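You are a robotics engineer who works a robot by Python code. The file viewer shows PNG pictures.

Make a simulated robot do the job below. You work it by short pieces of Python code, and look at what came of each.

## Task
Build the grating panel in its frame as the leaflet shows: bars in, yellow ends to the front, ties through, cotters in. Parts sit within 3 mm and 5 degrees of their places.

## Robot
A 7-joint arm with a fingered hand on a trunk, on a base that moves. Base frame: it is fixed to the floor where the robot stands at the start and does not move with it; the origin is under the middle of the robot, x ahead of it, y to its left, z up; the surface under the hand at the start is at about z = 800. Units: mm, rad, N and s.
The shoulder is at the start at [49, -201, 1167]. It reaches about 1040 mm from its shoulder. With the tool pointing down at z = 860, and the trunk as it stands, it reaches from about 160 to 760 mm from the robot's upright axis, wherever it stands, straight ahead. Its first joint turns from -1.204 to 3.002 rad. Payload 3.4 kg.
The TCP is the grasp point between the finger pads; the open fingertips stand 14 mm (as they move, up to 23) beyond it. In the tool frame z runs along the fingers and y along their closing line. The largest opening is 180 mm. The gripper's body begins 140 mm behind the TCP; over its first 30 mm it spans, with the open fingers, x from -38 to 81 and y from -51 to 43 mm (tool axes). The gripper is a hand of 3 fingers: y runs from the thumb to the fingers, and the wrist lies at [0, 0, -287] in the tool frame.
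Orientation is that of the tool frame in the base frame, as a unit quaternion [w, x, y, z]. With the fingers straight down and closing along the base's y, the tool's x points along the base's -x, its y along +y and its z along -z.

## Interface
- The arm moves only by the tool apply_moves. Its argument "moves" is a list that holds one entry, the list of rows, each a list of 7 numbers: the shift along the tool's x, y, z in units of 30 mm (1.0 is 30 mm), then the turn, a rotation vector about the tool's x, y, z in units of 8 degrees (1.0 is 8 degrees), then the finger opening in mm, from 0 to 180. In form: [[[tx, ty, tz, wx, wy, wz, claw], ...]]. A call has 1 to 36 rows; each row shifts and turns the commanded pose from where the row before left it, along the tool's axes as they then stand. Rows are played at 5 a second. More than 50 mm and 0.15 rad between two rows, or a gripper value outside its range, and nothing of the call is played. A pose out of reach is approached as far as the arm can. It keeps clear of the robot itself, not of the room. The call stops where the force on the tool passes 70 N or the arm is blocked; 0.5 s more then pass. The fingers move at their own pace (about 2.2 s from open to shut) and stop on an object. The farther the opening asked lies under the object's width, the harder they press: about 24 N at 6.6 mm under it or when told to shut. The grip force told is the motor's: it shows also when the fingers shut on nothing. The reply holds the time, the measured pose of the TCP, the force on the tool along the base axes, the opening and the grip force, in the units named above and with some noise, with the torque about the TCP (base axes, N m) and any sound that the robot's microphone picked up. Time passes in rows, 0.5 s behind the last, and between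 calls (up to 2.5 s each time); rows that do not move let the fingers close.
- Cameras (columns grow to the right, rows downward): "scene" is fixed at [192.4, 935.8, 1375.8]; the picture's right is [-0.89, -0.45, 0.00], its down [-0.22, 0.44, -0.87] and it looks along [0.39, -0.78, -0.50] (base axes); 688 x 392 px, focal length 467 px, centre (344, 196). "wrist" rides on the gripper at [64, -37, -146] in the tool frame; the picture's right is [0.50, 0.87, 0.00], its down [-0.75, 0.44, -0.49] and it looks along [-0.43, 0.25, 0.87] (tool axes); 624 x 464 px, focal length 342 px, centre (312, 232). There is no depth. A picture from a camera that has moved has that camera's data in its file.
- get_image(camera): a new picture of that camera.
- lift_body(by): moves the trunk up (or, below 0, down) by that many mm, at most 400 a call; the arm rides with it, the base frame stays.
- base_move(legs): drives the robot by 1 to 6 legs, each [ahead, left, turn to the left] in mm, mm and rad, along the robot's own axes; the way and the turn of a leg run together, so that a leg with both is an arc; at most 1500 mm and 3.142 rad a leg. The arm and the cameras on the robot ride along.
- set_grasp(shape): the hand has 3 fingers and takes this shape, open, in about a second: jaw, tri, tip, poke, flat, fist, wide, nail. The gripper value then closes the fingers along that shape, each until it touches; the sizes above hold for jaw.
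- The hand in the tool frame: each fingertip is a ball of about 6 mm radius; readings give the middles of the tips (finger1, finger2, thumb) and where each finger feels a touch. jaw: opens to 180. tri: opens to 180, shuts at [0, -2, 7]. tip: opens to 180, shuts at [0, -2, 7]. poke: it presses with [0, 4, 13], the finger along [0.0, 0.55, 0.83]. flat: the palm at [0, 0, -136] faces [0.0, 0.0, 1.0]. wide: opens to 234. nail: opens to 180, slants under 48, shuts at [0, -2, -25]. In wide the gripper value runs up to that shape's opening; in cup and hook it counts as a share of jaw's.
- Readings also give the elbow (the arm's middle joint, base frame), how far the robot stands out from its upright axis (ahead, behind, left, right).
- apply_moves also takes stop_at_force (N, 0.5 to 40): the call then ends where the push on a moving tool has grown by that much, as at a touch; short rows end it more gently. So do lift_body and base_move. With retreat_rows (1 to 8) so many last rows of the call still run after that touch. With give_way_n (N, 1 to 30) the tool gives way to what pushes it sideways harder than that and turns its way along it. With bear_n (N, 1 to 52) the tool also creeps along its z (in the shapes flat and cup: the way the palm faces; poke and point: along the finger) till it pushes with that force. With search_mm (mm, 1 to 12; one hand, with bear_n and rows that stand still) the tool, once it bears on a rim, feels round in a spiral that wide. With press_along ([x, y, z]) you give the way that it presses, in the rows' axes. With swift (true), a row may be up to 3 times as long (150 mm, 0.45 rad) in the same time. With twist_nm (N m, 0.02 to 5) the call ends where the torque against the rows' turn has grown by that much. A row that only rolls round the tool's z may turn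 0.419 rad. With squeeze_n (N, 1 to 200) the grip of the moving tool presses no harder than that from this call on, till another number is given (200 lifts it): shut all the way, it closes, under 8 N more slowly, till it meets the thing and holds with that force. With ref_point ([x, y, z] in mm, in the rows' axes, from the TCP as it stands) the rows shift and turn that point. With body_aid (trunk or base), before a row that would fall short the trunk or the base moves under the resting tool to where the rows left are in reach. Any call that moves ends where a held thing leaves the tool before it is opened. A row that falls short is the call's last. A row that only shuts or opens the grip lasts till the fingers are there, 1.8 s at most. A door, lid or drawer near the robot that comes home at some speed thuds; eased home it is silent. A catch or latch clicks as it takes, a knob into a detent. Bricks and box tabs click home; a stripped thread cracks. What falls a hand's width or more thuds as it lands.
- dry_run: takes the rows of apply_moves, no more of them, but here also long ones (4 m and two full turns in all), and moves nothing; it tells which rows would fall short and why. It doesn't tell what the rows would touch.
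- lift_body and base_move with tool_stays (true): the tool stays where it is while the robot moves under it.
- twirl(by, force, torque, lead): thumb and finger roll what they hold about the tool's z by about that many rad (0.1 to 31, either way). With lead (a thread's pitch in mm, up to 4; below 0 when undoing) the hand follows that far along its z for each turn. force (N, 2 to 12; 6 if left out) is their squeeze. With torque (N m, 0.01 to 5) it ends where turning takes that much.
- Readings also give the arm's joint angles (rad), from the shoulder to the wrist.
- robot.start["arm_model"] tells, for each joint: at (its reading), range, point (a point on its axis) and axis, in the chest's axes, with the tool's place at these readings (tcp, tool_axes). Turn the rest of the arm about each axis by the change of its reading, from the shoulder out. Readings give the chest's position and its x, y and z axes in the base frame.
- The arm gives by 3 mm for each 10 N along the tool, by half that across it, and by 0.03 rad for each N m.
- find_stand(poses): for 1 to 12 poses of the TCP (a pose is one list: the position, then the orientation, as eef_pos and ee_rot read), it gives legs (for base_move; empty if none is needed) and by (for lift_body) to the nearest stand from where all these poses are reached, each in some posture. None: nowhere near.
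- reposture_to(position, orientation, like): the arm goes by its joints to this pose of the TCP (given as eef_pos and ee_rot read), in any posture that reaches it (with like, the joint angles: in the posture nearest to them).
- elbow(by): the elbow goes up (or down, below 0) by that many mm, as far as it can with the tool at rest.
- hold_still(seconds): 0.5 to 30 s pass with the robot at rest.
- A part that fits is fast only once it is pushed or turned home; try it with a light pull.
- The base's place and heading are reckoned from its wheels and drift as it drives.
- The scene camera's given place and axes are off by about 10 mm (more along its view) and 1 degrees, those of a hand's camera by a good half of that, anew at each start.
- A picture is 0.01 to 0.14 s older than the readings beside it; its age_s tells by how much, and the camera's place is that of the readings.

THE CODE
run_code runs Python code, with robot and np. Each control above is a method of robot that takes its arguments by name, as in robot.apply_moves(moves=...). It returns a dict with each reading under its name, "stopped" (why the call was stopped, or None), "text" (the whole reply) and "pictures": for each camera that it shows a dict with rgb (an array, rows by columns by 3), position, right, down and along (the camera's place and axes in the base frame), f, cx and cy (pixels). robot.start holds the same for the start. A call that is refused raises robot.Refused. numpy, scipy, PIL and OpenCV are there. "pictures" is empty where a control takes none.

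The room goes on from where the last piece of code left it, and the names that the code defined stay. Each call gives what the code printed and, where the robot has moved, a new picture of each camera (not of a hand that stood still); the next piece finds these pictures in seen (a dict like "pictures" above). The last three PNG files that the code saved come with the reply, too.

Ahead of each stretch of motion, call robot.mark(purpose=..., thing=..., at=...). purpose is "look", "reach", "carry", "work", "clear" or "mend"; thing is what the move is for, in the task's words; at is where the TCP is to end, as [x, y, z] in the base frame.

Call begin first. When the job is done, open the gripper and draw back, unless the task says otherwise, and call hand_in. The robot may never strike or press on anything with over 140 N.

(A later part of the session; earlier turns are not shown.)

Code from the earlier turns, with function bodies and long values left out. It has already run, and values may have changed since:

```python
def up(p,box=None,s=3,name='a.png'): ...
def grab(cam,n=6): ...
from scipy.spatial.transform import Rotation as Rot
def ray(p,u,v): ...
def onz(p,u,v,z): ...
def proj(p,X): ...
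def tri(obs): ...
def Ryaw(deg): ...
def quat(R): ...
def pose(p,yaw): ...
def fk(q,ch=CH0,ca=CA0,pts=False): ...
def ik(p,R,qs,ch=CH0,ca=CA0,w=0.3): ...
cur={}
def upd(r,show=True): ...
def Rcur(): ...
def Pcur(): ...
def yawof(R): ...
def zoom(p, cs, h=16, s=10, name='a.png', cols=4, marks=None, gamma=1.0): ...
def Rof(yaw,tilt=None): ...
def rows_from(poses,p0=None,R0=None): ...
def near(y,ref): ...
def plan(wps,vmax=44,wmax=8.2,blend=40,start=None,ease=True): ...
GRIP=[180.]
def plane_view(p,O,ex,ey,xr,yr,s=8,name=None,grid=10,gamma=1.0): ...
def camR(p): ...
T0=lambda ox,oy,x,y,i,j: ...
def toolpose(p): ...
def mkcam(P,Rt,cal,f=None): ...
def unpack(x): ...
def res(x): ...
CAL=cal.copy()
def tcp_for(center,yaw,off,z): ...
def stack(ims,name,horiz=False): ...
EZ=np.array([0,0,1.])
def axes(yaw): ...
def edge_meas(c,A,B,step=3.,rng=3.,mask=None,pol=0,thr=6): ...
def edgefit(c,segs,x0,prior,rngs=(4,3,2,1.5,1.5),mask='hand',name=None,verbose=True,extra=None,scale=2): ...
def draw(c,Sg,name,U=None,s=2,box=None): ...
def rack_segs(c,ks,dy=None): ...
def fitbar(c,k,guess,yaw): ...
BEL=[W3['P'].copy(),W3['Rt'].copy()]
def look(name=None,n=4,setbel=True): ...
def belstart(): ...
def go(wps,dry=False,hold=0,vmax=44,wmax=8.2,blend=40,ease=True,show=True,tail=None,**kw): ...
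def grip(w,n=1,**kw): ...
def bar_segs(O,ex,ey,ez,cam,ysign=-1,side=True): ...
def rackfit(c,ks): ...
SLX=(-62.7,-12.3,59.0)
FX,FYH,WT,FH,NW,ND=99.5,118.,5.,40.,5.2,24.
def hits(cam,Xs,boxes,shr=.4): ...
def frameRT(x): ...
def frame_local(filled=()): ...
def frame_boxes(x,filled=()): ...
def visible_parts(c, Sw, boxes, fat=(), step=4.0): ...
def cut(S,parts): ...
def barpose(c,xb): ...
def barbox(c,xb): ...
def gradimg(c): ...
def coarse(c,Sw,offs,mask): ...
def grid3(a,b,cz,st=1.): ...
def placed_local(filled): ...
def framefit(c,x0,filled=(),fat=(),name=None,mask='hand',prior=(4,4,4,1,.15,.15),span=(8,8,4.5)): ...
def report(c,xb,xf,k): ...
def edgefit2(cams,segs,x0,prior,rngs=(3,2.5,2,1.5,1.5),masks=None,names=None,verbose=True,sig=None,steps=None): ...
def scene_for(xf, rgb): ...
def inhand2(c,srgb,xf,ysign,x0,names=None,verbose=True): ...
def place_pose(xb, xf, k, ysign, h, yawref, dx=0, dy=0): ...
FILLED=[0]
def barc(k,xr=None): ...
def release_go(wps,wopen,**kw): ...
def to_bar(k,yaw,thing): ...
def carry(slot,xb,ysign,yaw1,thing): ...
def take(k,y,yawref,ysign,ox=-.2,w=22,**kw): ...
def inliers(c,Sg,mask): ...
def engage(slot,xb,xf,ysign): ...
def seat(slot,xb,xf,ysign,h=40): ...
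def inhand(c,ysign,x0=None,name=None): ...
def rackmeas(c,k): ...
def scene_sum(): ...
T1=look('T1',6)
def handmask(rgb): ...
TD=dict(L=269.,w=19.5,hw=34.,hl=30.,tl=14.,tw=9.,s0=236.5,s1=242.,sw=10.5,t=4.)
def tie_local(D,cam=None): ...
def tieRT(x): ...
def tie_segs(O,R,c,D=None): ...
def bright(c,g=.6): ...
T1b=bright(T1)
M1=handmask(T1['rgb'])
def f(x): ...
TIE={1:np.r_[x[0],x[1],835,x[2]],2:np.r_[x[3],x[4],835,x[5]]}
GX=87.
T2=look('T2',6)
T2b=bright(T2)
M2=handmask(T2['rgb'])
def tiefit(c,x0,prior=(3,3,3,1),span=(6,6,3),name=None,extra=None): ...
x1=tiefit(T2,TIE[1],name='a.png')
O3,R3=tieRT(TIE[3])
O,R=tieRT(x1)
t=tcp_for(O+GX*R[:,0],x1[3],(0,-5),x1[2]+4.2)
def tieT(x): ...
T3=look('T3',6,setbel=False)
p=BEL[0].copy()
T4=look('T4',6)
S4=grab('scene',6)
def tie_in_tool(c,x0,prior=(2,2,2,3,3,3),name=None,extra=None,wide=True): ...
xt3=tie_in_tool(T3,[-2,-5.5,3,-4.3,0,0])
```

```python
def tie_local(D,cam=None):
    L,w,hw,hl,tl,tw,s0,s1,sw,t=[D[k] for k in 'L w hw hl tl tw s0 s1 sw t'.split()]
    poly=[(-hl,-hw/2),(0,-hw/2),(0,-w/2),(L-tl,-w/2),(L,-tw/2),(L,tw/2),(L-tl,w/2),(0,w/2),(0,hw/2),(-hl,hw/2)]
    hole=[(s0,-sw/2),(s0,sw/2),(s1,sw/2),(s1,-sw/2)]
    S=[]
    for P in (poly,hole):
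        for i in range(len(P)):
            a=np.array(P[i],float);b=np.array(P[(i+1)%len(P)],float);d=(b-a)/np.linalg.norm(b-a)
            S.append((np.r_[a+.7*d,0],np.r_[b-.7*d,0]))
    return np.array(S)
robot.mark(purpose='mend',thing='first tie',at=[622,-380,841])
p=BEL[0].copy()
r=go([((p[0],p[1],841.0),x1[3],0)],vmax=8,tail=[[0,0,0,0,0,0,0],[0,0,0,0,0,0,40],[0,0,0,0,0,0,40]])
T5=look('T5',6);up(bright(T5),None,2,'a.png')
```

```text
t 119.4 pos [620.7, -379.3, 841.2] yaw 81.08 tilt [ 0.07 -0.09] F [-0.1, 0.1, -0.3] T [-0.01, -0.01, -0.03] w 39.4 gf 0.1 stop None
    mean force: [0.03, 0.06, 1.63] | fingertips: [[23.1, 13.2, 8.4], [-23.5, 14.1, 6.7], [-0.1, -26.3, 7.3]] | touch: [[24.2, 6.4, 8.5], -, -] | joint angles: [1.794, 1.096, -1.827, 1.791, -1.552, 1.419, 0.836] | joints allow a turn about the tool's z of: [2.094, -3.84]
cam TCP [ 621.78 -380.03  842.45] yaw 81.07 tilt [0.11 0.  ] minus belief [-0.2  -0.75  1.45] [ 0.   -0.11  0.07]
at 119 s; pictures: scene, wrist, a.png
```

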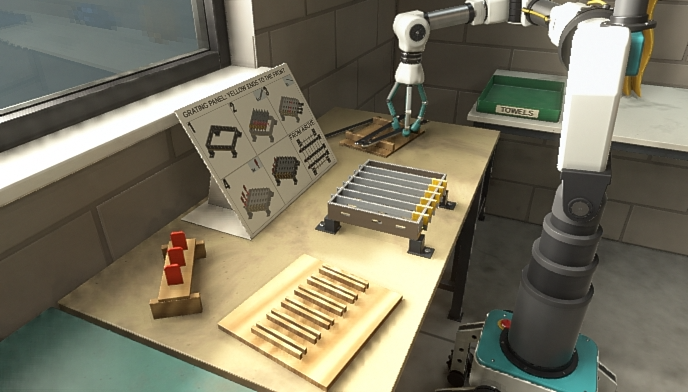

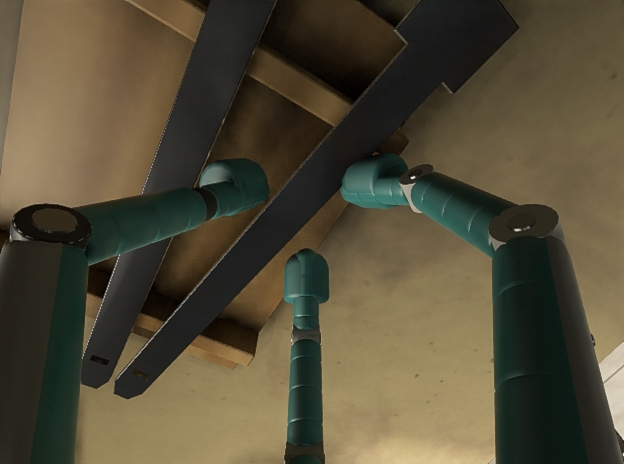

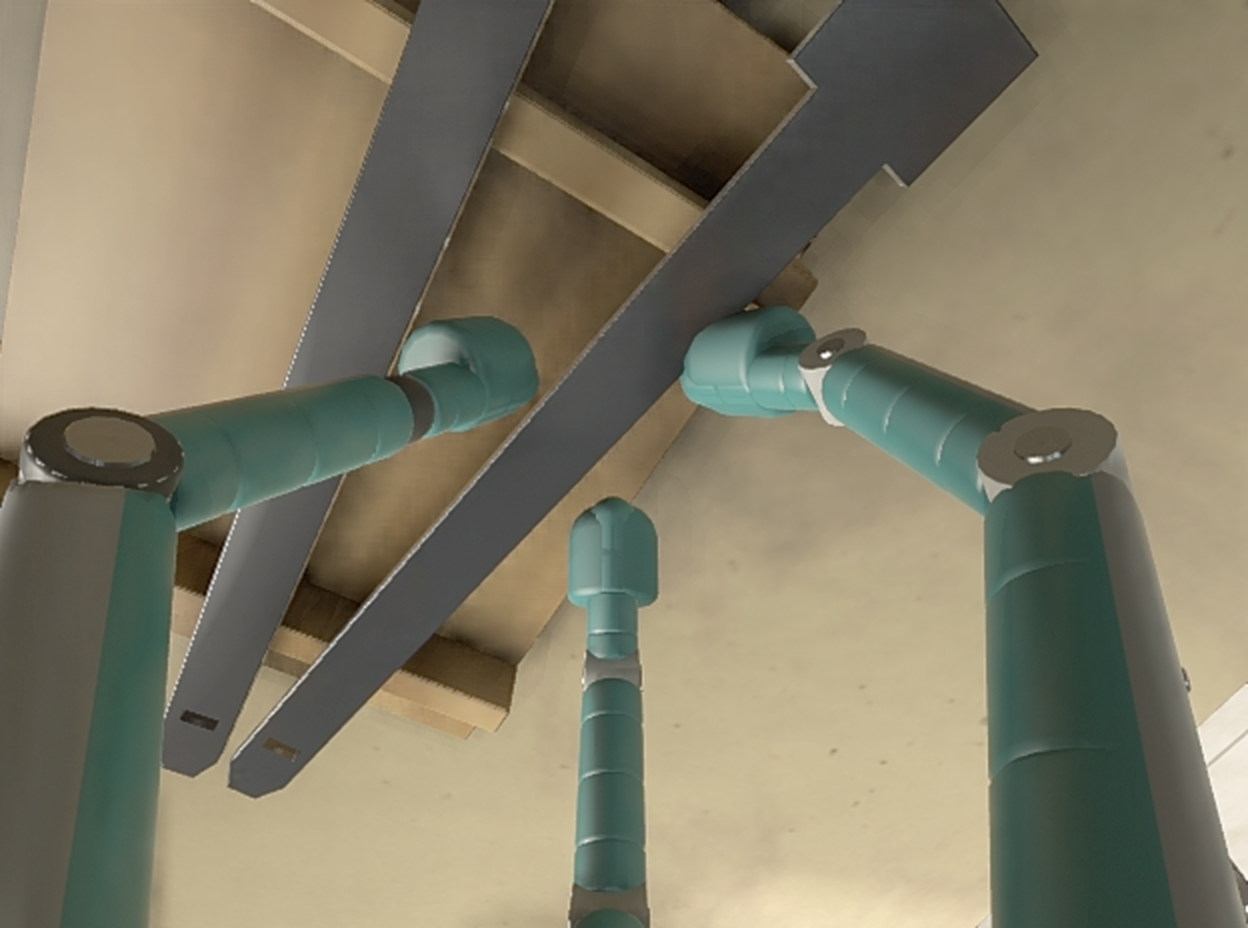

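```python
T5b=bright(T5);M5=handmask(T5['rgb'])
x5=tiefit(T5,[608,-462,836,72],span=(6,6,3))
keys='L w hw hl tl tw s0 s1 sw'.split()
def f(x):
    D=dict(TD);D.update(zip(keys,x[16:]))
    return [np.r_[tie_segs(*tieRT([x[0],x[1],835,x[2]]),T1,D),tie_segs(*tieRT([x[3],x[4],835,x[5]]),T1,D)],tie_segs(*tieRT(np.r_[x[6:10],x[14],0]),T2,D),tie_segs(*tieRT(np.r_[x[10:14],x[15],0]),T5,D)]
x=edgefit2([T1b,T2b,T5b],f,np.r_[TIE[1][[0,1,3]],TIE[2][[0,1,3]],x1,x5,0,0,[TD[k] for k in keys]],[3,3,1]*2+[3,3,3,1]*2+[.2,.2]+[3,1,1,1,2,1,2,2,1],rngs=(4,3,2,1.5,1.5),masks=[M1,M2,M5],names=[None,None,('a.png',2,None)])
print(dict(zip(keys,x[16:].round(2))));x5=x[10:14];print(x5,T5['P'])
```

```text
coarse [-1.   1.   1.5] 0.057 0.056
fit [ 602.65 -458.84  839.5    70.5 ] sd [0.09 0.07 0.22 0.01] n 338 med|r| 0.20
fit [ 612.98 -465.36   80.98  669.15 -474.28   81.06  614.03 -466.31  838.02   81.05  602.16 -459.17  838.38   70.59    0.43    0.4   270.07   19.55
   34.07   29.98   12.29    9.45  239.95  240.04    8.7 ] sd [0.07 0.14 0.03 0.07 0.13 0.03 0.1  0.08 0.49 0.03 0.11 0.06 0.33 0.03 0.12 0.09 0.3  0.03 0.08 0.1  0.68 0.57 0.27 0.27 0.34] [(375, 0.2), (294, 0.17), (352, 0.15)]
{'L': np.float64(270.07), 'w': np.float64(19.55), 'hw': np.float64(34.07), 'hl': np.float64(29.98), 'tl': np.float64(12.29), 'tw': np.float64(9.45), 's0': np.float64(239.95), 's1': np.float64(240.04), 'sw': np.float64(8.7)}
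[ 602.16 -459.17  838.38   70.59] [ 621.78 -380.03  842.45]
at 119 s; pictures: a.png
```

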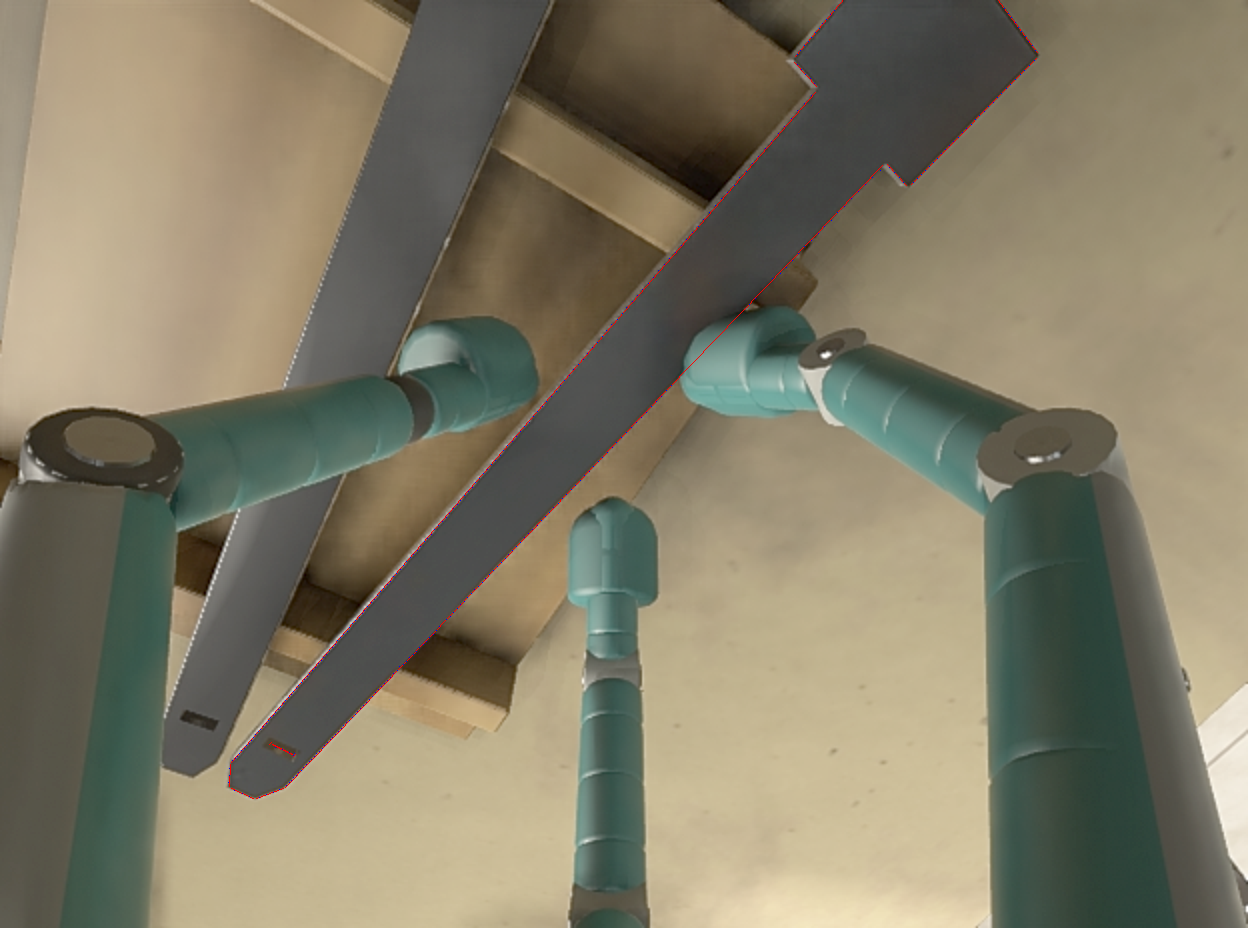

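```python
TD.update(L=270.,hl=30.,w=19.55,hw=34.05,tl=12.5,tw=9.4,s0=236.7,s1=242.4,sw=10.)
_tl=tie_local
def tie_segs(O,R,c=None,D=None): return O+_tl(TD if D is None else D)[:10]@R.T
GX=97.
O,R=tieRT(x5);t=tcp_for(O+GX*R[:,0],x5[3],(0,-5.8),842.3);print(t)
r=go([(t,x5[3],36)],vmax=8,wmax=5,tail=[[0,0,0,0,0,0,0]]*6,squeeze_n=10)
def tie_in_tool(c,x0,prior=(2,2,2,3,3,3),name=None,extra=None,wide=True):
    ct=mkcam(np.zeros(3),np.eye(3),CAL);ct['rgb']=bright(c)['rgb'];m=handmask(c['rgb'])
    if extra is not None: m=m|extra
    f=lambda x:tie_segs(*tieT(x),ct)
    def score(x):
        Sg=f(x);return inliers(ct,Sg,m)+4*inliers(ct,Sg[[1,3,4,5,7]],m)
    best=[]
    st=[(dy,dp) for dy in (0,1.2,-1.2,2.4,-2.4) for dp in (0,1.2,-1.2,2.4,-2.4,4,-4)] if wide else [(0,0),(0,1),(0,-1),(1,0),(-1,0)]
    for dy,dp in st:
        s=np.array(x0,float);s[3]+=dy;s[4]+=dp
        try: x=edgefit(ct,f,s,prior,rngs=(6,4,2.5,1.5),mask=m,verbose=False)
        except Exception: continue
        best.append((score(x),x))
    best.sort(key=lambda t:-t[0]);x=edgefit(ct,f,best[0][1],prior,rngs=(2,1.5,),mask=m,name=name);print([round(b[0]) for b in best][:8]);return x
T6=look('T6',6,setbel=False);xt=tie_in_tool(T6,[0,-5.8,4.6,0,0,0],name='a.png')
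```

```text
[ 628.92 -365.75  842.3 ]
t 122.2 pos [629.3, -367.1, 843.0] yaw 70.46 tilt [-0.19 -0.13] F [-0.5, 0.4, 2.1] T [0.0, 0.07, 0.04] w 22.5 gf 10.3 stop None
    mean force: [-0.46, -0.15, 0.59] | fingertips: [[4.1, 7.3, 4.9], [-5.7, 7.0, 4.9], [-0.1, -20.2, 7.4]] | touch: [[3.7, 5.3, 7.6], [-5.7, 5.8, 7.8], [-0.2, -15.9, 6.9]] | joint angles: [1.787, 1.052, -1.817, 1.77, -1.548, 1.426, 1.044] | joints allow a turn about the tool's z of: [1.92, -4.014]
cam TCP [ 630.85 -365.12  844.01] yaw 70.47 tilt [-0.04 -0.16] minus belief [1.93 0.64 1.71] [-0.16  0.04 -0.12]
fit [-0.83 -7.43  2.32  1.21  1.42 -7.57] sd [0.15 0.08 0.47 0.03 0.18 0.61] n 277 med|r| 0.14
[297, 297, 297, 297, 297, 297, 297, 297]
at 122 s; pictures: scene, wrist, a.png
```

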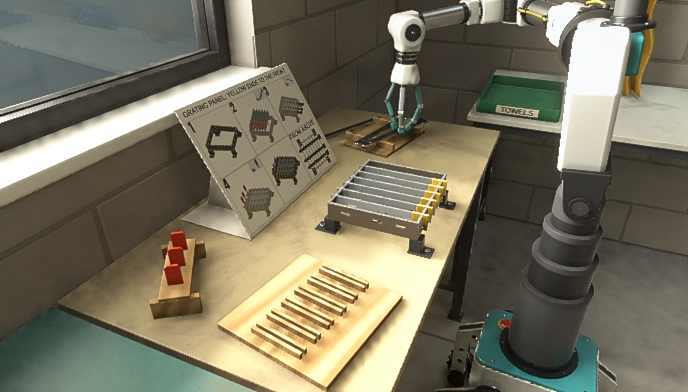

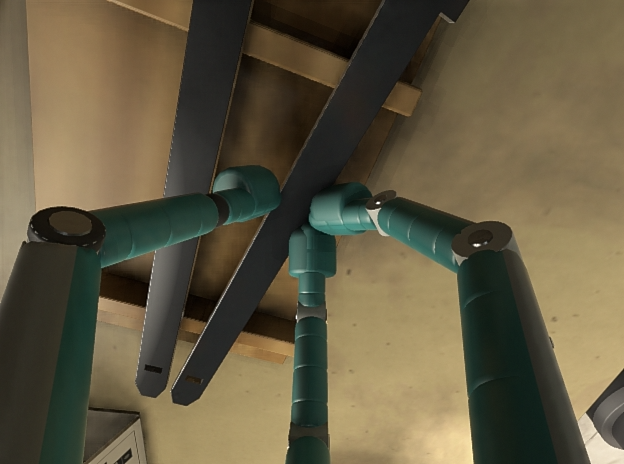

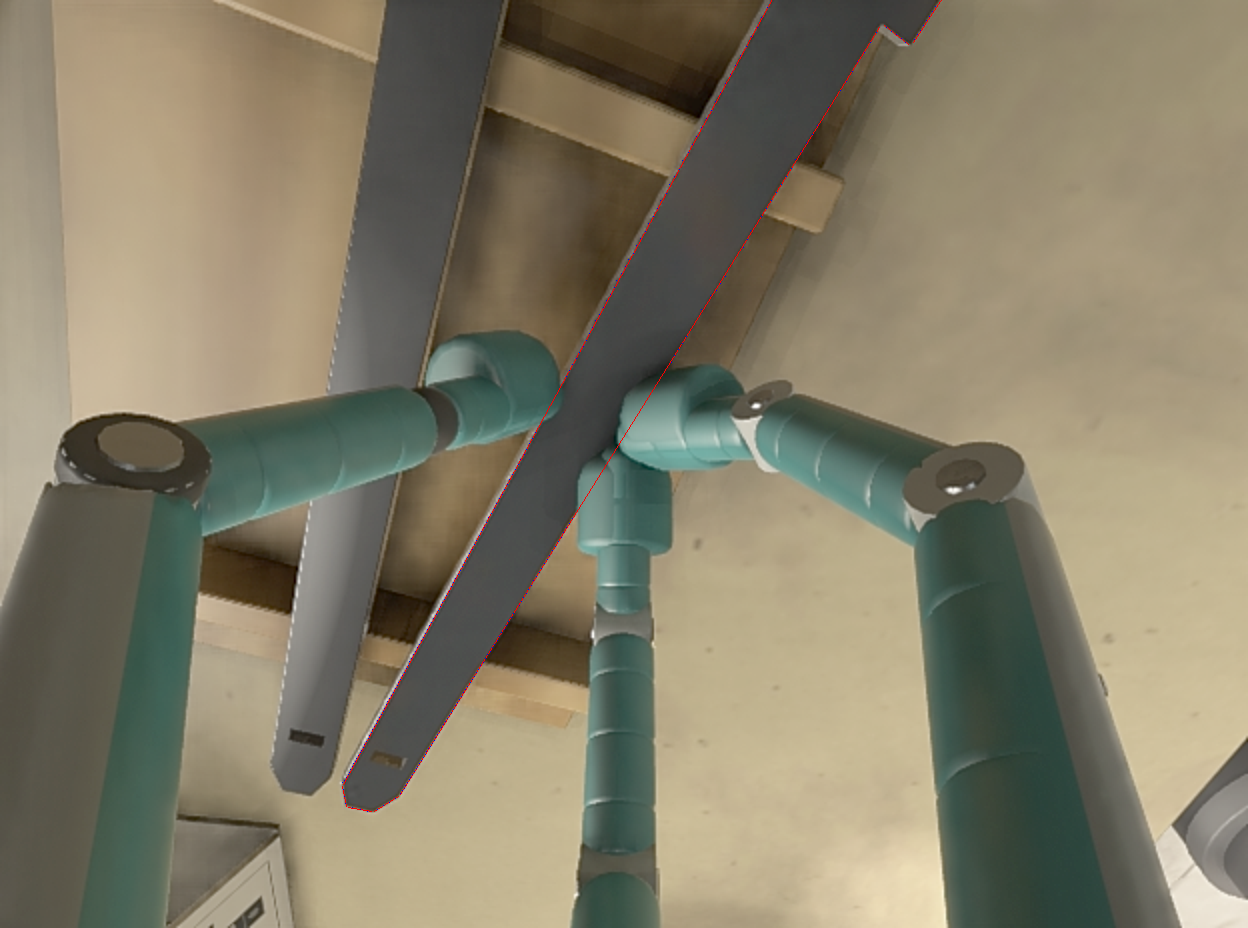

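```python
r=upd(robot.apply_moves(moves=[[[0,0,0,0,0,0,31]]+[[0,0,0,0,0,0,16.5]]*5],squeeze_n=200));GRIP[0]=16.5
T7=look('T7',6,setbel=False);xt=tie_in_tool(T7,[0,-6,3.5,0,0,0],prior=(2,2,2,3,3,.3),name='a.png')
```

```text
t 124.6 pos [630.0, -365.6, 842.9] yaw 70.46 tilt [ 0.29 -0.21] F [-0.9, -0.2, 2.9] T [-0.02, -0.06, 0.01] w 25.0 gf 24.0 stop None
    mean force: [-0.6, 0.14, 2.2] | fingertips: [[2.6, 6.1, 4.3], [-4.0, 5.7, 3.3], [0.5, -16.0, 3.5]] | touch: [-, -, [0.3, -17.6, 10.4]] | joint angles: [1.789, 1.054, -1.817, 1.772, -1.548, 1.424, 1.045] | joints allow a turn about the tool's z of: [1.92, -4.014]
cam TCP [ 629.56 -365.03  844.39] yaw 70.49 tilt [ 0.05 -0.24] minus belief [0.64 0.72 2.09] [-0.24 -0.05 -0.1 ]
fit [-1.3  -8.57  5.91  1.22  0.92 -0.47] sd [0.11 0.05 0.27 0.02 0.11 0.29] n 271 med|r| 0.21
[265, 265, 264, 264, 264, 264, 264, 264]
at 125 s; pictures: scene, wrist, a.png
```

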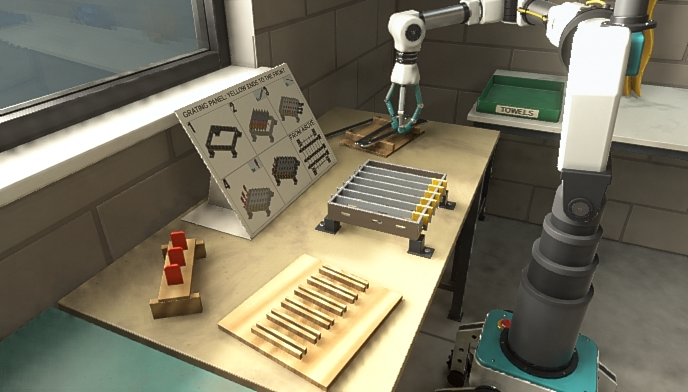

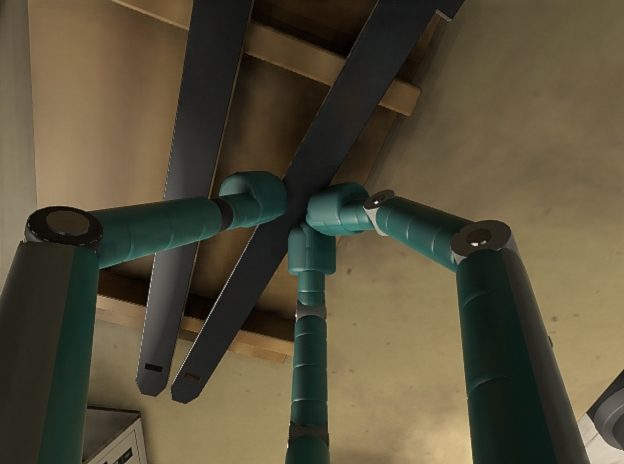

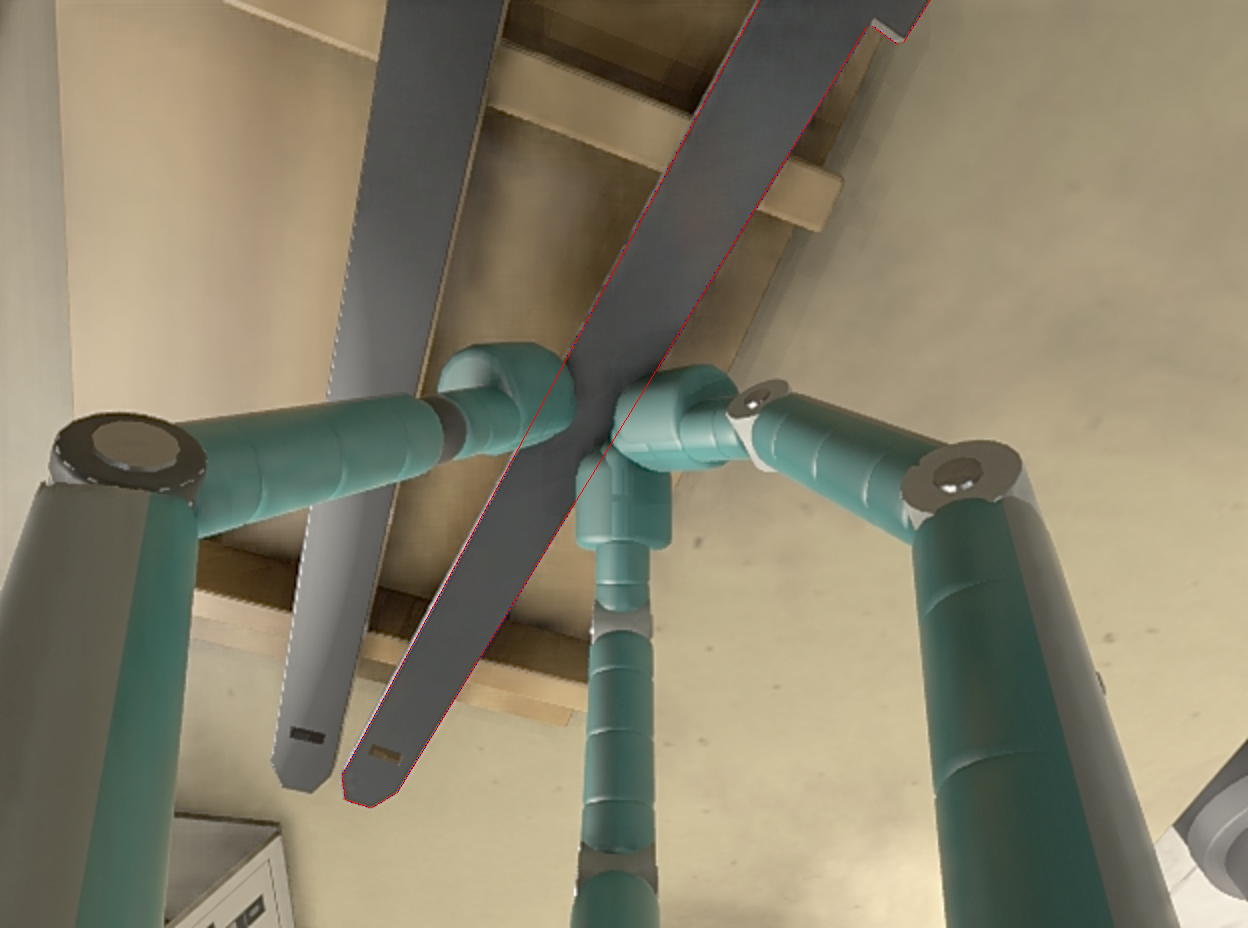

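```python
def tie_world(c,xt):
    O,R=tieT(xt);return c['P']+c['Rt']@O,c['Rt']@R
BEL[0]=T7['P'].copy();BEL[1]=T7['Rt'].copy()
O,R=tie_world(T7,xt);yw=np.degrees(np.arctan2(R[1,0],R[0,0]));g=O+107.7*R[:,0];print(O,yw,g)
t=tcp_for(g,yw,(-.5,-6.5),T7['P'][2]-3.8);print(t)
r=release_go([(t,yw,36)],36,vmax=8)
GX=107.7
T8=look('T8',6);xt=tie_in_tool(T8,[-.5,-6.5,1.5,0,0,0],prior=(2,2,2,3,.4,.3),name='a.png')
```

```text
[ 607.64 -458.78  840.4 ] 71.71348025056677 [ 641.43 -356.54  838.28]
[ 635.1  -354.97  840.59]
t 126.6 pos [635.3, -355.7, 838.3] yaw 71.36 tilt [-0.19 -0.13] F [-0.5, -0.3, 0.5] T [0.03, 0.01, 0.0] w 35.7 gf 0.1 stop None
    fingertips: [[20.3, 12.5, 7.1], [-20.8, 12.3, 7.4], [0.1, -25.4, 7.5]] | joint angles: [1.775, 1.025, -1.815, 1.756, -1.548, 1.417, 1.044] | joints allow a turn about the tool's z of: [1.92, -4.014]
cam TCP [ 633.88 -355.22  838.57] yaw 71.33 tilt [-0.27 -0.15] minus belief [-1.22 -0.25 -2.01] [-0.16  0.27 -0.39]
fit [-5.37 -7.05  0.2   0.56  2.   -0.15] sd [0.86 0.05 0.28 0.03 0.15 0.29] n 307 med|r| 0.14
[298, 298, 297, 297, 297, 296, 296, 296]
at 127 s; pictures: scene, wrist, a.png
```

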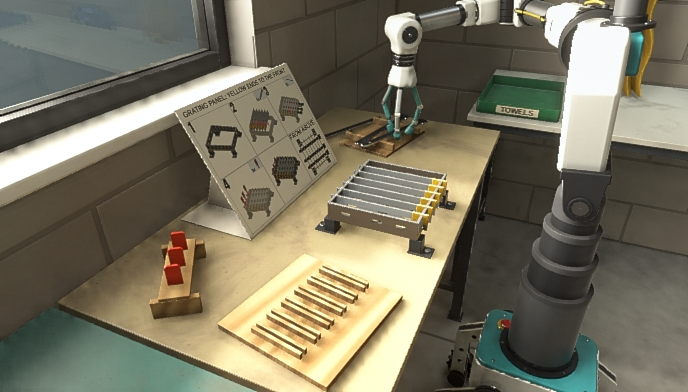

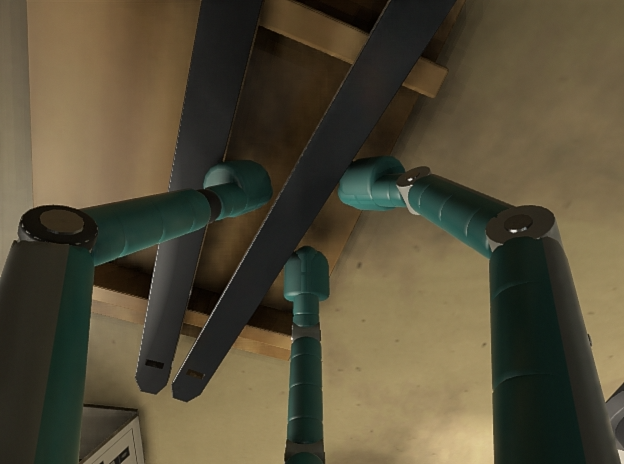

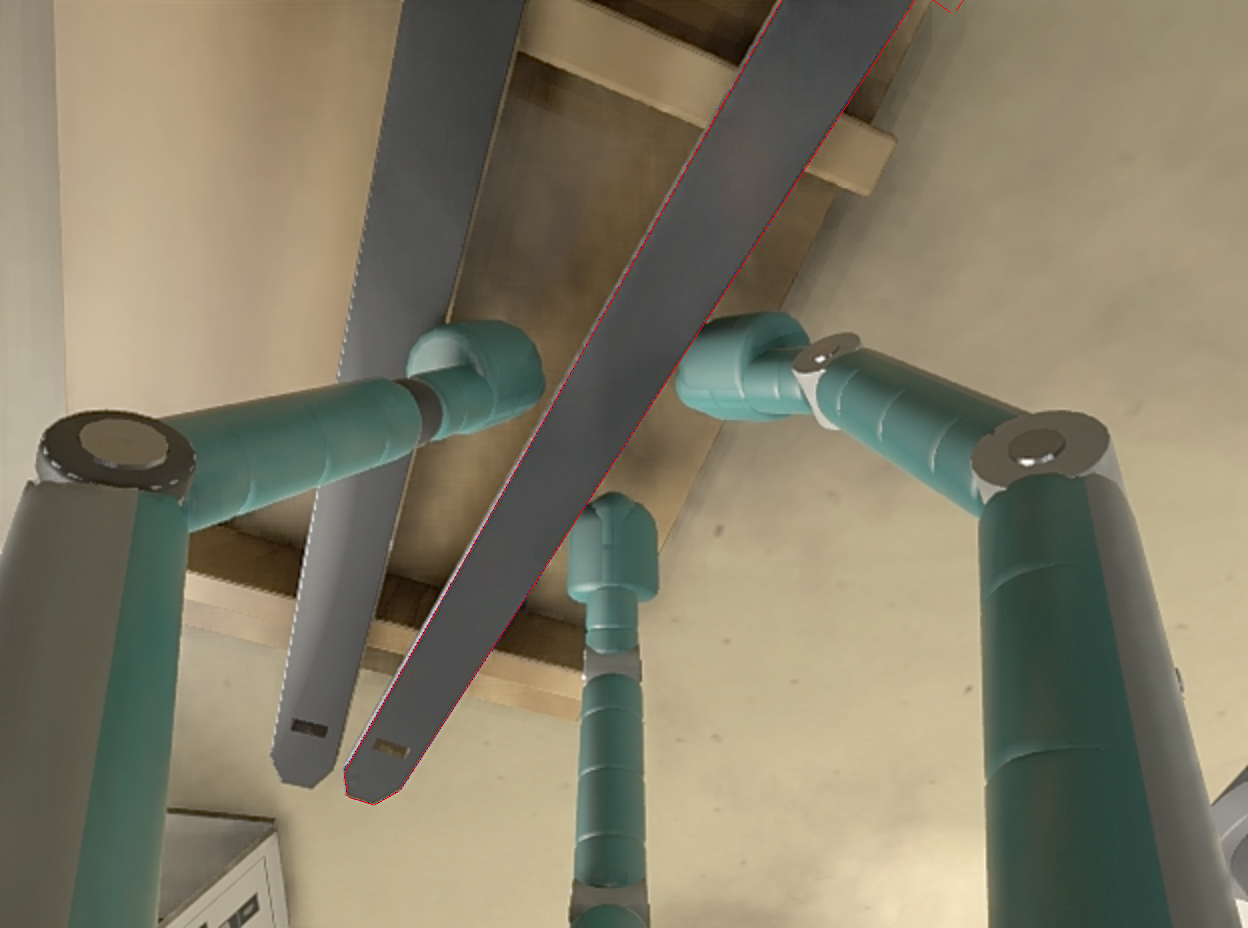

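```python
def tie_segs(O,R,c,D=None,b=None):
    S=_tl(TD if D is None else D)[:10];b=EB[0] if b is None else b
    d=S[:,1]-S[:,0];d/=np.linalg.norm(d,axis=1)[:,None];n=np.stack([d[:,1],-d[:,0],0*d[:,0]],1)@R.T
    Wp=O+S@R.T;uv=proj(c,Wp);e=uv[:,1]-uv[:,0];e/=np.linalg.norm(e,axis=1)[:,None];nr=np.stack([-e[:,1],e[:,0]],1)
    k=abs(((proj(c,Wp+n[:,None,:])-uv)*nr[:,None,:]).sum(-1))   # px per mm
    return Wp+n[:,None,:]*(b/np.maximum(k,.2))[...,None]
EB=[0.]
T7b=bright(T7);M7=handmask(T7['rgb']);keys='L w hw hl tl tw'.split()
O7,R7=tie_world(T7,[-12,-8.8,5.9,1.22,0,0])
def f(x):
    D=dict(TD);D.update(zip(keys,x[19:]));b=x[18]
    return [np.r_[tie_segs(*tieRT([x[0],x[1],835,x[2]]),T1,D,b),tie_segs(*tieRT([x[3],x[4],835,x[5]]),T1,D,b)],tie_segs(*tieRT(x[6:10]),T2,D,b),tie_segs(*tieRT(x[10:14]),T5,D,b),tie_segs(*tieRT(x[14:18]),T7,D,b)]
x=edgefit2([T1b,T2b,T5b,T7b],f,np.r_[TIE[1][[0,1,3]],TIE[2][[0,1,3]],x1,x5,O7,71.7,0,[TD[k] for k in keys]],[3,3,1]*2+[3,3,3,1]*3+[1]+[3,1,1,1,2,1],rngs=(4,3,2,1.5,1.5),masks=[M1,M2,M5,M7])
EB[0]=x[18];TD.update(zip(keys,x[19:]))
xt7=tie_in_tool(T7,[-12,-8.8,5.9,1.22,0,0],prior=(2,2,2,3,3,.3),wide=False)
xt=tie_in_tool(T8,[-.5,-7,1.5,0.5,0,0],prior=(2,2,2,3,3,.3),wide=False)
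xt=tie_in_tool(T8,[-.5,-7,1.5,0.5,0.2,0],prior=(2,2,2,3,.02,.02),wide=False)
```

```text
fit [ 613.07 -464.84   80.98  669.19 -473.74   81.04  613.63 -466.21  835.44   80.98  601.5  -459.07  835.98   70.49  606.5  -459.3   835.22   71.51
   -0.7   271.58   20.61   35.23   31.02   12.47    9.9 ] sd [0.07 0.14 0.03 0.07 0.12 0.03 0.07 0.08 0.35 0.01 0.08 0.06 0.27 0.01 0.07 0.07 0.28 0.01 0.07 0.5  0.11 0.12 0.11 0.57 0.47] [(363, 0.16), (286, 0.15), (347, 0.16), (271, 0.24)]
fit [-11.82  -8.16   7.44   1.2    0.58  -0.56] sd [0.12 0.06 0.29 0.03 0.13 0.29] n 278 med|r| 0.27
[227, 227, 227, 224, 224]
fit [-4.6  -6.53  2.8   0.39  1.1  -0.16] sd [0.87 0.05 0.27 0.03 0.17 0.29] n 307 med|r| 0.12
[304, 304, 304, 304, 242]
fit [-5.07 -6.52  2.82  0.4   1.2  -0.  ] sd [0.44 0.05 0.23 0.01 0.02 0.02] n 306 med|r| 0.13
[304, 282, 282, 282, 251]
at 127 s; pictures: none, as the robot has not moved
```

```python
for n,c in (('T7',T7),('T8',T8)):
    cb=bright(c);m=handmask(c['rgb'])
    for zz,pz in ((835.5,3),(835.2,.01),(837,.01)):
        x=edgefit(cb,lambda x:tie_segs(*tieRT(x),c),[606.5,-459.3,zz,71.5],[3,3,pz,1],rngs=(6,4,3,2,1.5),mask=m,verbose=False)
        O,R=tieRT(x);print(n,x,'grip pt in tool',c['Rt'].T@(O+GX*R[:,0]-c['P']),'inl',inliers(cb,tie_segs(O,R,c)[[3,4,5]],m).round(1),inliers(cb,tie_segs(O,R,c),m).round())
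```

```text
T7 [ 606.26 -460.33  835.77   71.52] grip pt in tool [-10.11  -7.92   8.6 ] inl 9.3 200.0
T7 [ 606.16 -460.4   835.2    71.52] grip pt in tool [-10.01  -7.84   9.17] inl 3.4 202.0
T7 [ 605.89 -462.08  837.     71.52] grip pt in tool [-8.33 -8.16  7.38] inl 9.7 180.0
T8 [ 605.58 -459.99  835.21   71.47] grip pt in tool [ 0.6  -6.46  3.35] inl 9.4 232.0
T8 [ 605.56 -459.96  835.2    71.47] grip pt in tool [ 0.59 -6.45  3.35] inl 9.6 233.0
T8 [ 605.01 -462.76  837.     71.48] grip pt in tool [ 3.42 -6.79  1.57] inl 8.8 210.0
at 127 s; pictures: none, as the robot has not moved
```

```python
r=grip(0,8,squeeze_n=15)
if cur['grip_force']>10:
    robot.mark(purpose='carry',thing='first tie',at=[573,-90,862])
    p=BEL[0].copy();st=belstart()
    r=go([((p[0],p[1],862),st[3],0)],vmax=8,hold=2)
    T9=look('T9',6);S9=grab('scene',6)
    xt=tie_in_tool(T9,[0,-6.5,3,0.4,0,0],prior=(.7,2,2,3,3,.3),name='a.png')
    up(S9,(340,80,450,170),10,'c.png')
```

```text
t 128.8 pos [634.6, -356.0, 837.6] yaw 71.36 tilt [-0.19 -0.13] F [-1.1, -0.7, 0.1] T [-0.03, 0.04, 0.04] w 20.7 gf 14.6 stop None
    mean force: [-0.37, -0.13, 0.04] | fingertips: [[1.4, 5.6, 6.3], [-6.5, 5.9, 5.0], [-0.3, -20.7, 5.8]] | touch: [[-0.2, 4.0, 6.4], [-4.8, 4.3, 5.0], [0.1, -18.9, 6.4]] | joint angles: [1.775, 1.025, -1.815, 1.756, -1.55, 1.415, 1.044] | joints allow a turn about the tool's z of: [1.92, -4.014]
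t 130.6 pos [635.6, -354.9, 860.6] yaw 71.36 tilt [0.03 0.16] F [-0.5, 0.2, -2.1] T [0.04, 0.05, 0.01] w 20.0 gf 15.1 stop None
    mean force: [0.01, -0.25, -2.28] | fingertips: [[0.3, 5.2, 5.8], [-8.8, 4.3, 5.3], [-0.6, -22.6, 7.4]] | touch: [[-1.5, 1.7, 5.8], [-5.4, 2.7, 5.4], [0.0, -19.4, 7.0]] | joint angles: [1.805, 1.035, -1.792, 1.766, -1.527, 1.456, 1.04] | joints allow a turn about the tool's z of: [1.92, -4.014]
cam TCP [ 635.72 -355.57  861.13] yaw 71.40 tilt [0.21 0.07] minus belief [ 1.83 -0.35 -0.87] [ 0.07 -0.21  0.07]
fit [-2.33 -9.78  0.75 -4.73  2.62 -0.68] sd [0.12 0.06 0.21 0.03 0.1  0.28] n 300 med|r| 0.18
[284, 280, 244, 244, 244, 244, 244, 244]
at 131 s; pictures: scene, wrist, a.png, c.png
```

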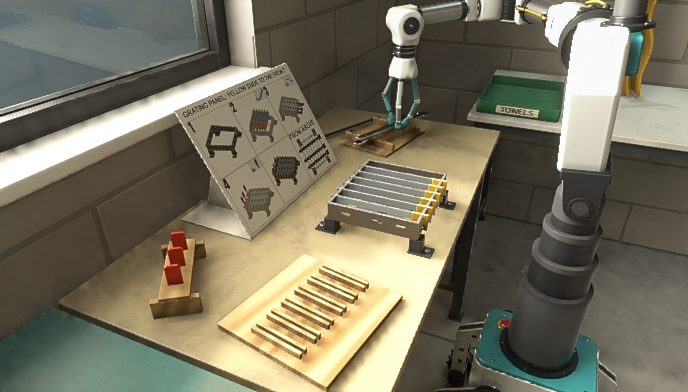

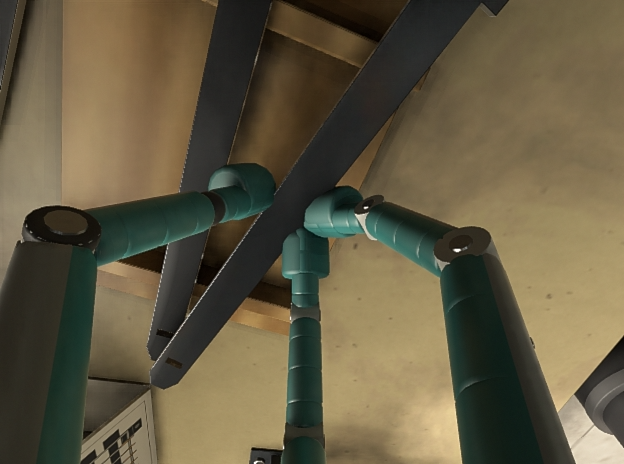

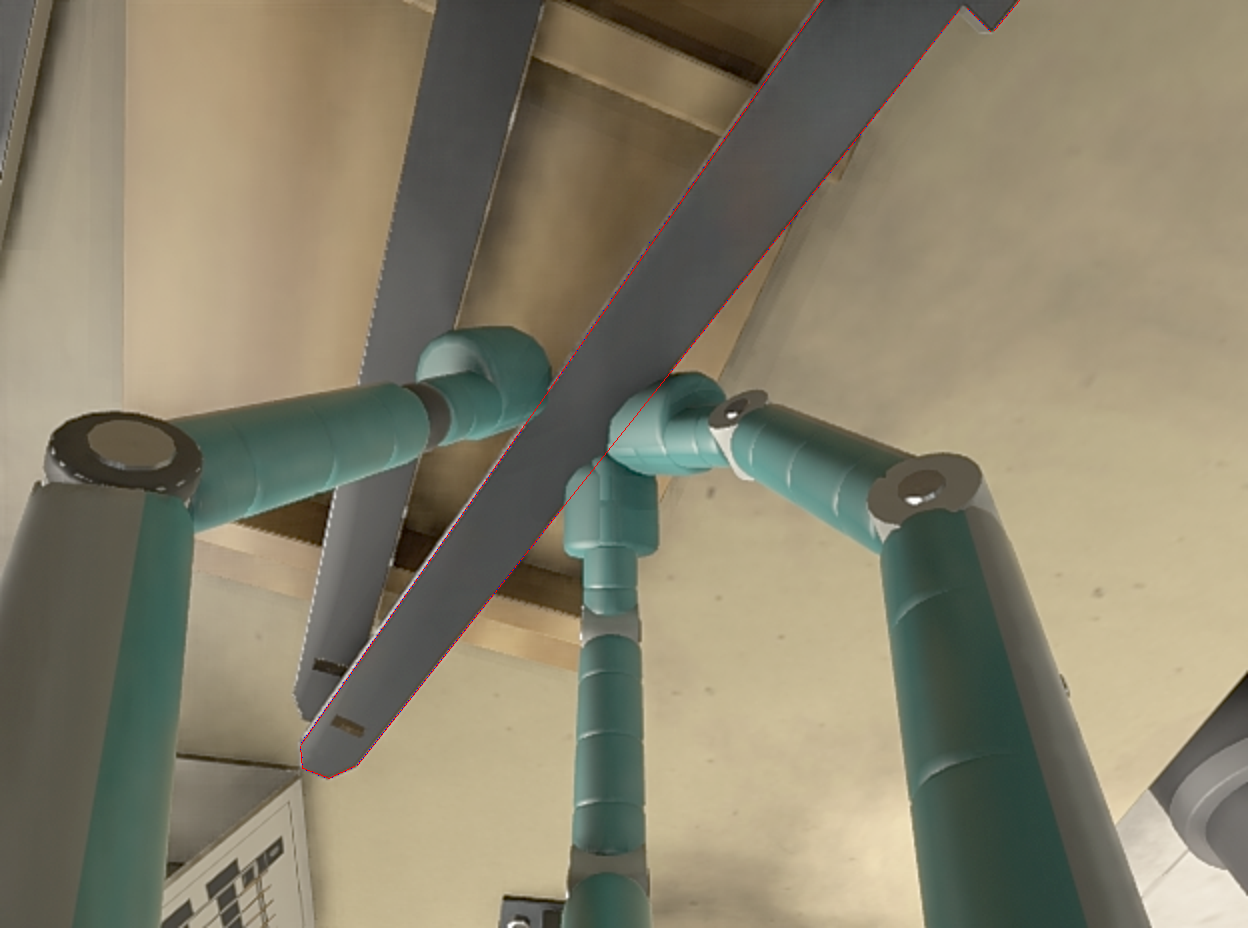

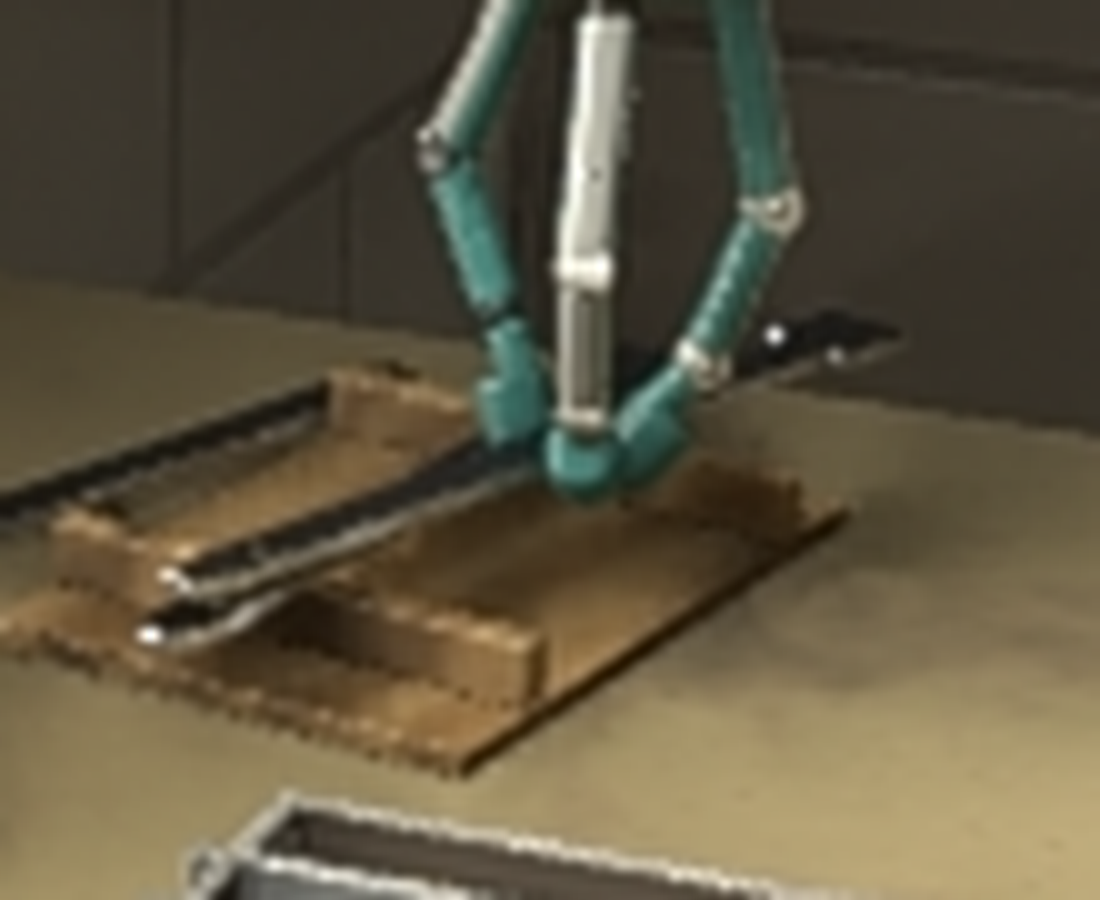

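```python
ZT=-15.6   # top face of the tie, below the frame's top
def tie_pose(xt,xf,slot,ins,dx=0,dz=0,pitch=0):
    # tool pose that puts the tie's tip `ins` mm past the outer face of the right wall
    Of,Rf=frameRT(xf);Rw=Rf@Rot.from_euler('ZY',[90,pitch],degrees=True).as_matrix()
    Ow=Of+Rf@[SLX[slot]+dx,-FYH+ins,ZT+dz]-Rw[:,0]*TD['L']
    O,R=tieT(xt);Rt=Rw@R.T;P=Ow-Rt@O
    y=near(yawof(Rt),90);t=np.degrees(Rot.from_matrix(Rt@Ryaw(y).T).as_rotvec())
    return (P,y,0,t)
def tie_report(c,xt,xf,slot):
    O,R=tie_world(c,xt);Of,Rf=frameRT(xf);o=[]
    for n,s in (('tip',TD['L']),('grip',GX),('shoulder',0)):
        v=Rf.T@(O+s*R[:,0]-Of)-[SLX[slot],-FYH,ZT];print(n,v,end='  ');o.append(v)
    print();return o
def tiebox(c,xt):
    O,R=tie_world(c,xt);return (O+R@[120,0,-2.5],R,(151,10.3,2.5))
XF=np.r_[500.8,71.5,875.5,2.25]
a=tie_pose(xt,XF,2,-22);print(a)
p=BEL[0].copy();st=belstart()
mid=(p+a[0])/2+[0,-20,12]
r=go([(mid,(st[3]+a[1])/2+4,0,a[3]/2),a],vmax=18,wmax=3.5,hold=2)
TA=look('TA',6);xt=tie_in_tool(TA,xt,prior=(.7,2,2,3,3,.3),name='a.png');xf=framefit(TA,XF,FILLED,fat=[tiebox(TA,xt)],name='b.png');tie_report(TA,xt,xf,2);
```

```text
(array([ 562.27, -233.37,  860.62]), np.float64(96.95865795570924), 0, array([2.59, 0.78, 0.01]))
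t 133.6 pos [562.7, -232.7, 860.2] yaw 97.20 tilt [-1.14  2.69] F [-0.1, -0.7, -2.4] T [0.0, 0.01, 0.0] w 20.9 gf 15.3 stop None
    mean force: [-0.19, 0.26, -2.73] | fingertips: [[1.4, 3.3, 6.0], [-8.7, 3.0, 4.5], [-0.5, -23.1, 6.6]] | touch: [[0.4, 1.4, 5.9], [-5.4, 1.2, 4.2], [0.0, -20.0, 7.5]] | joint angles: [1.806, 0.881, -1.791, 1.991, -1.501, 1.403, 0.963] | joints allow a turn about the tool's z of: [2.094, -3.84]
cam TCP [ 561.86 -233.22  860.78] yaw 97.16 tilt [-1.12  2.74] minus belief [-0.41  0.15  0.16] [0.15 0.33 0.21]
fit [ -1.75 -10.95   0.82  -3.55   1.57  -0.56] sd [0.15 0.05 0.22 0.02 0.1  0.28] n 292 med|r| 0.11
[310, 310, 310, 310, 310, 310, 310, 310]
coarse [ 1. -3.  0.] score 0.120 next 0.118
fit [502.98  66.74 877.35   2.08   0.09  -0.03] sd [0.55 0.52 0.48 0.26 0.14 0.13] n 157 med|r| 0.17
tip [ -4.74 -17.38   1.88]  grip [  -0.32 -181.16   -1.39]  shoulder [   2.58 -288.8    -3.55]
at 134 s; pictures: scene, wrist, a.png, b.png
```

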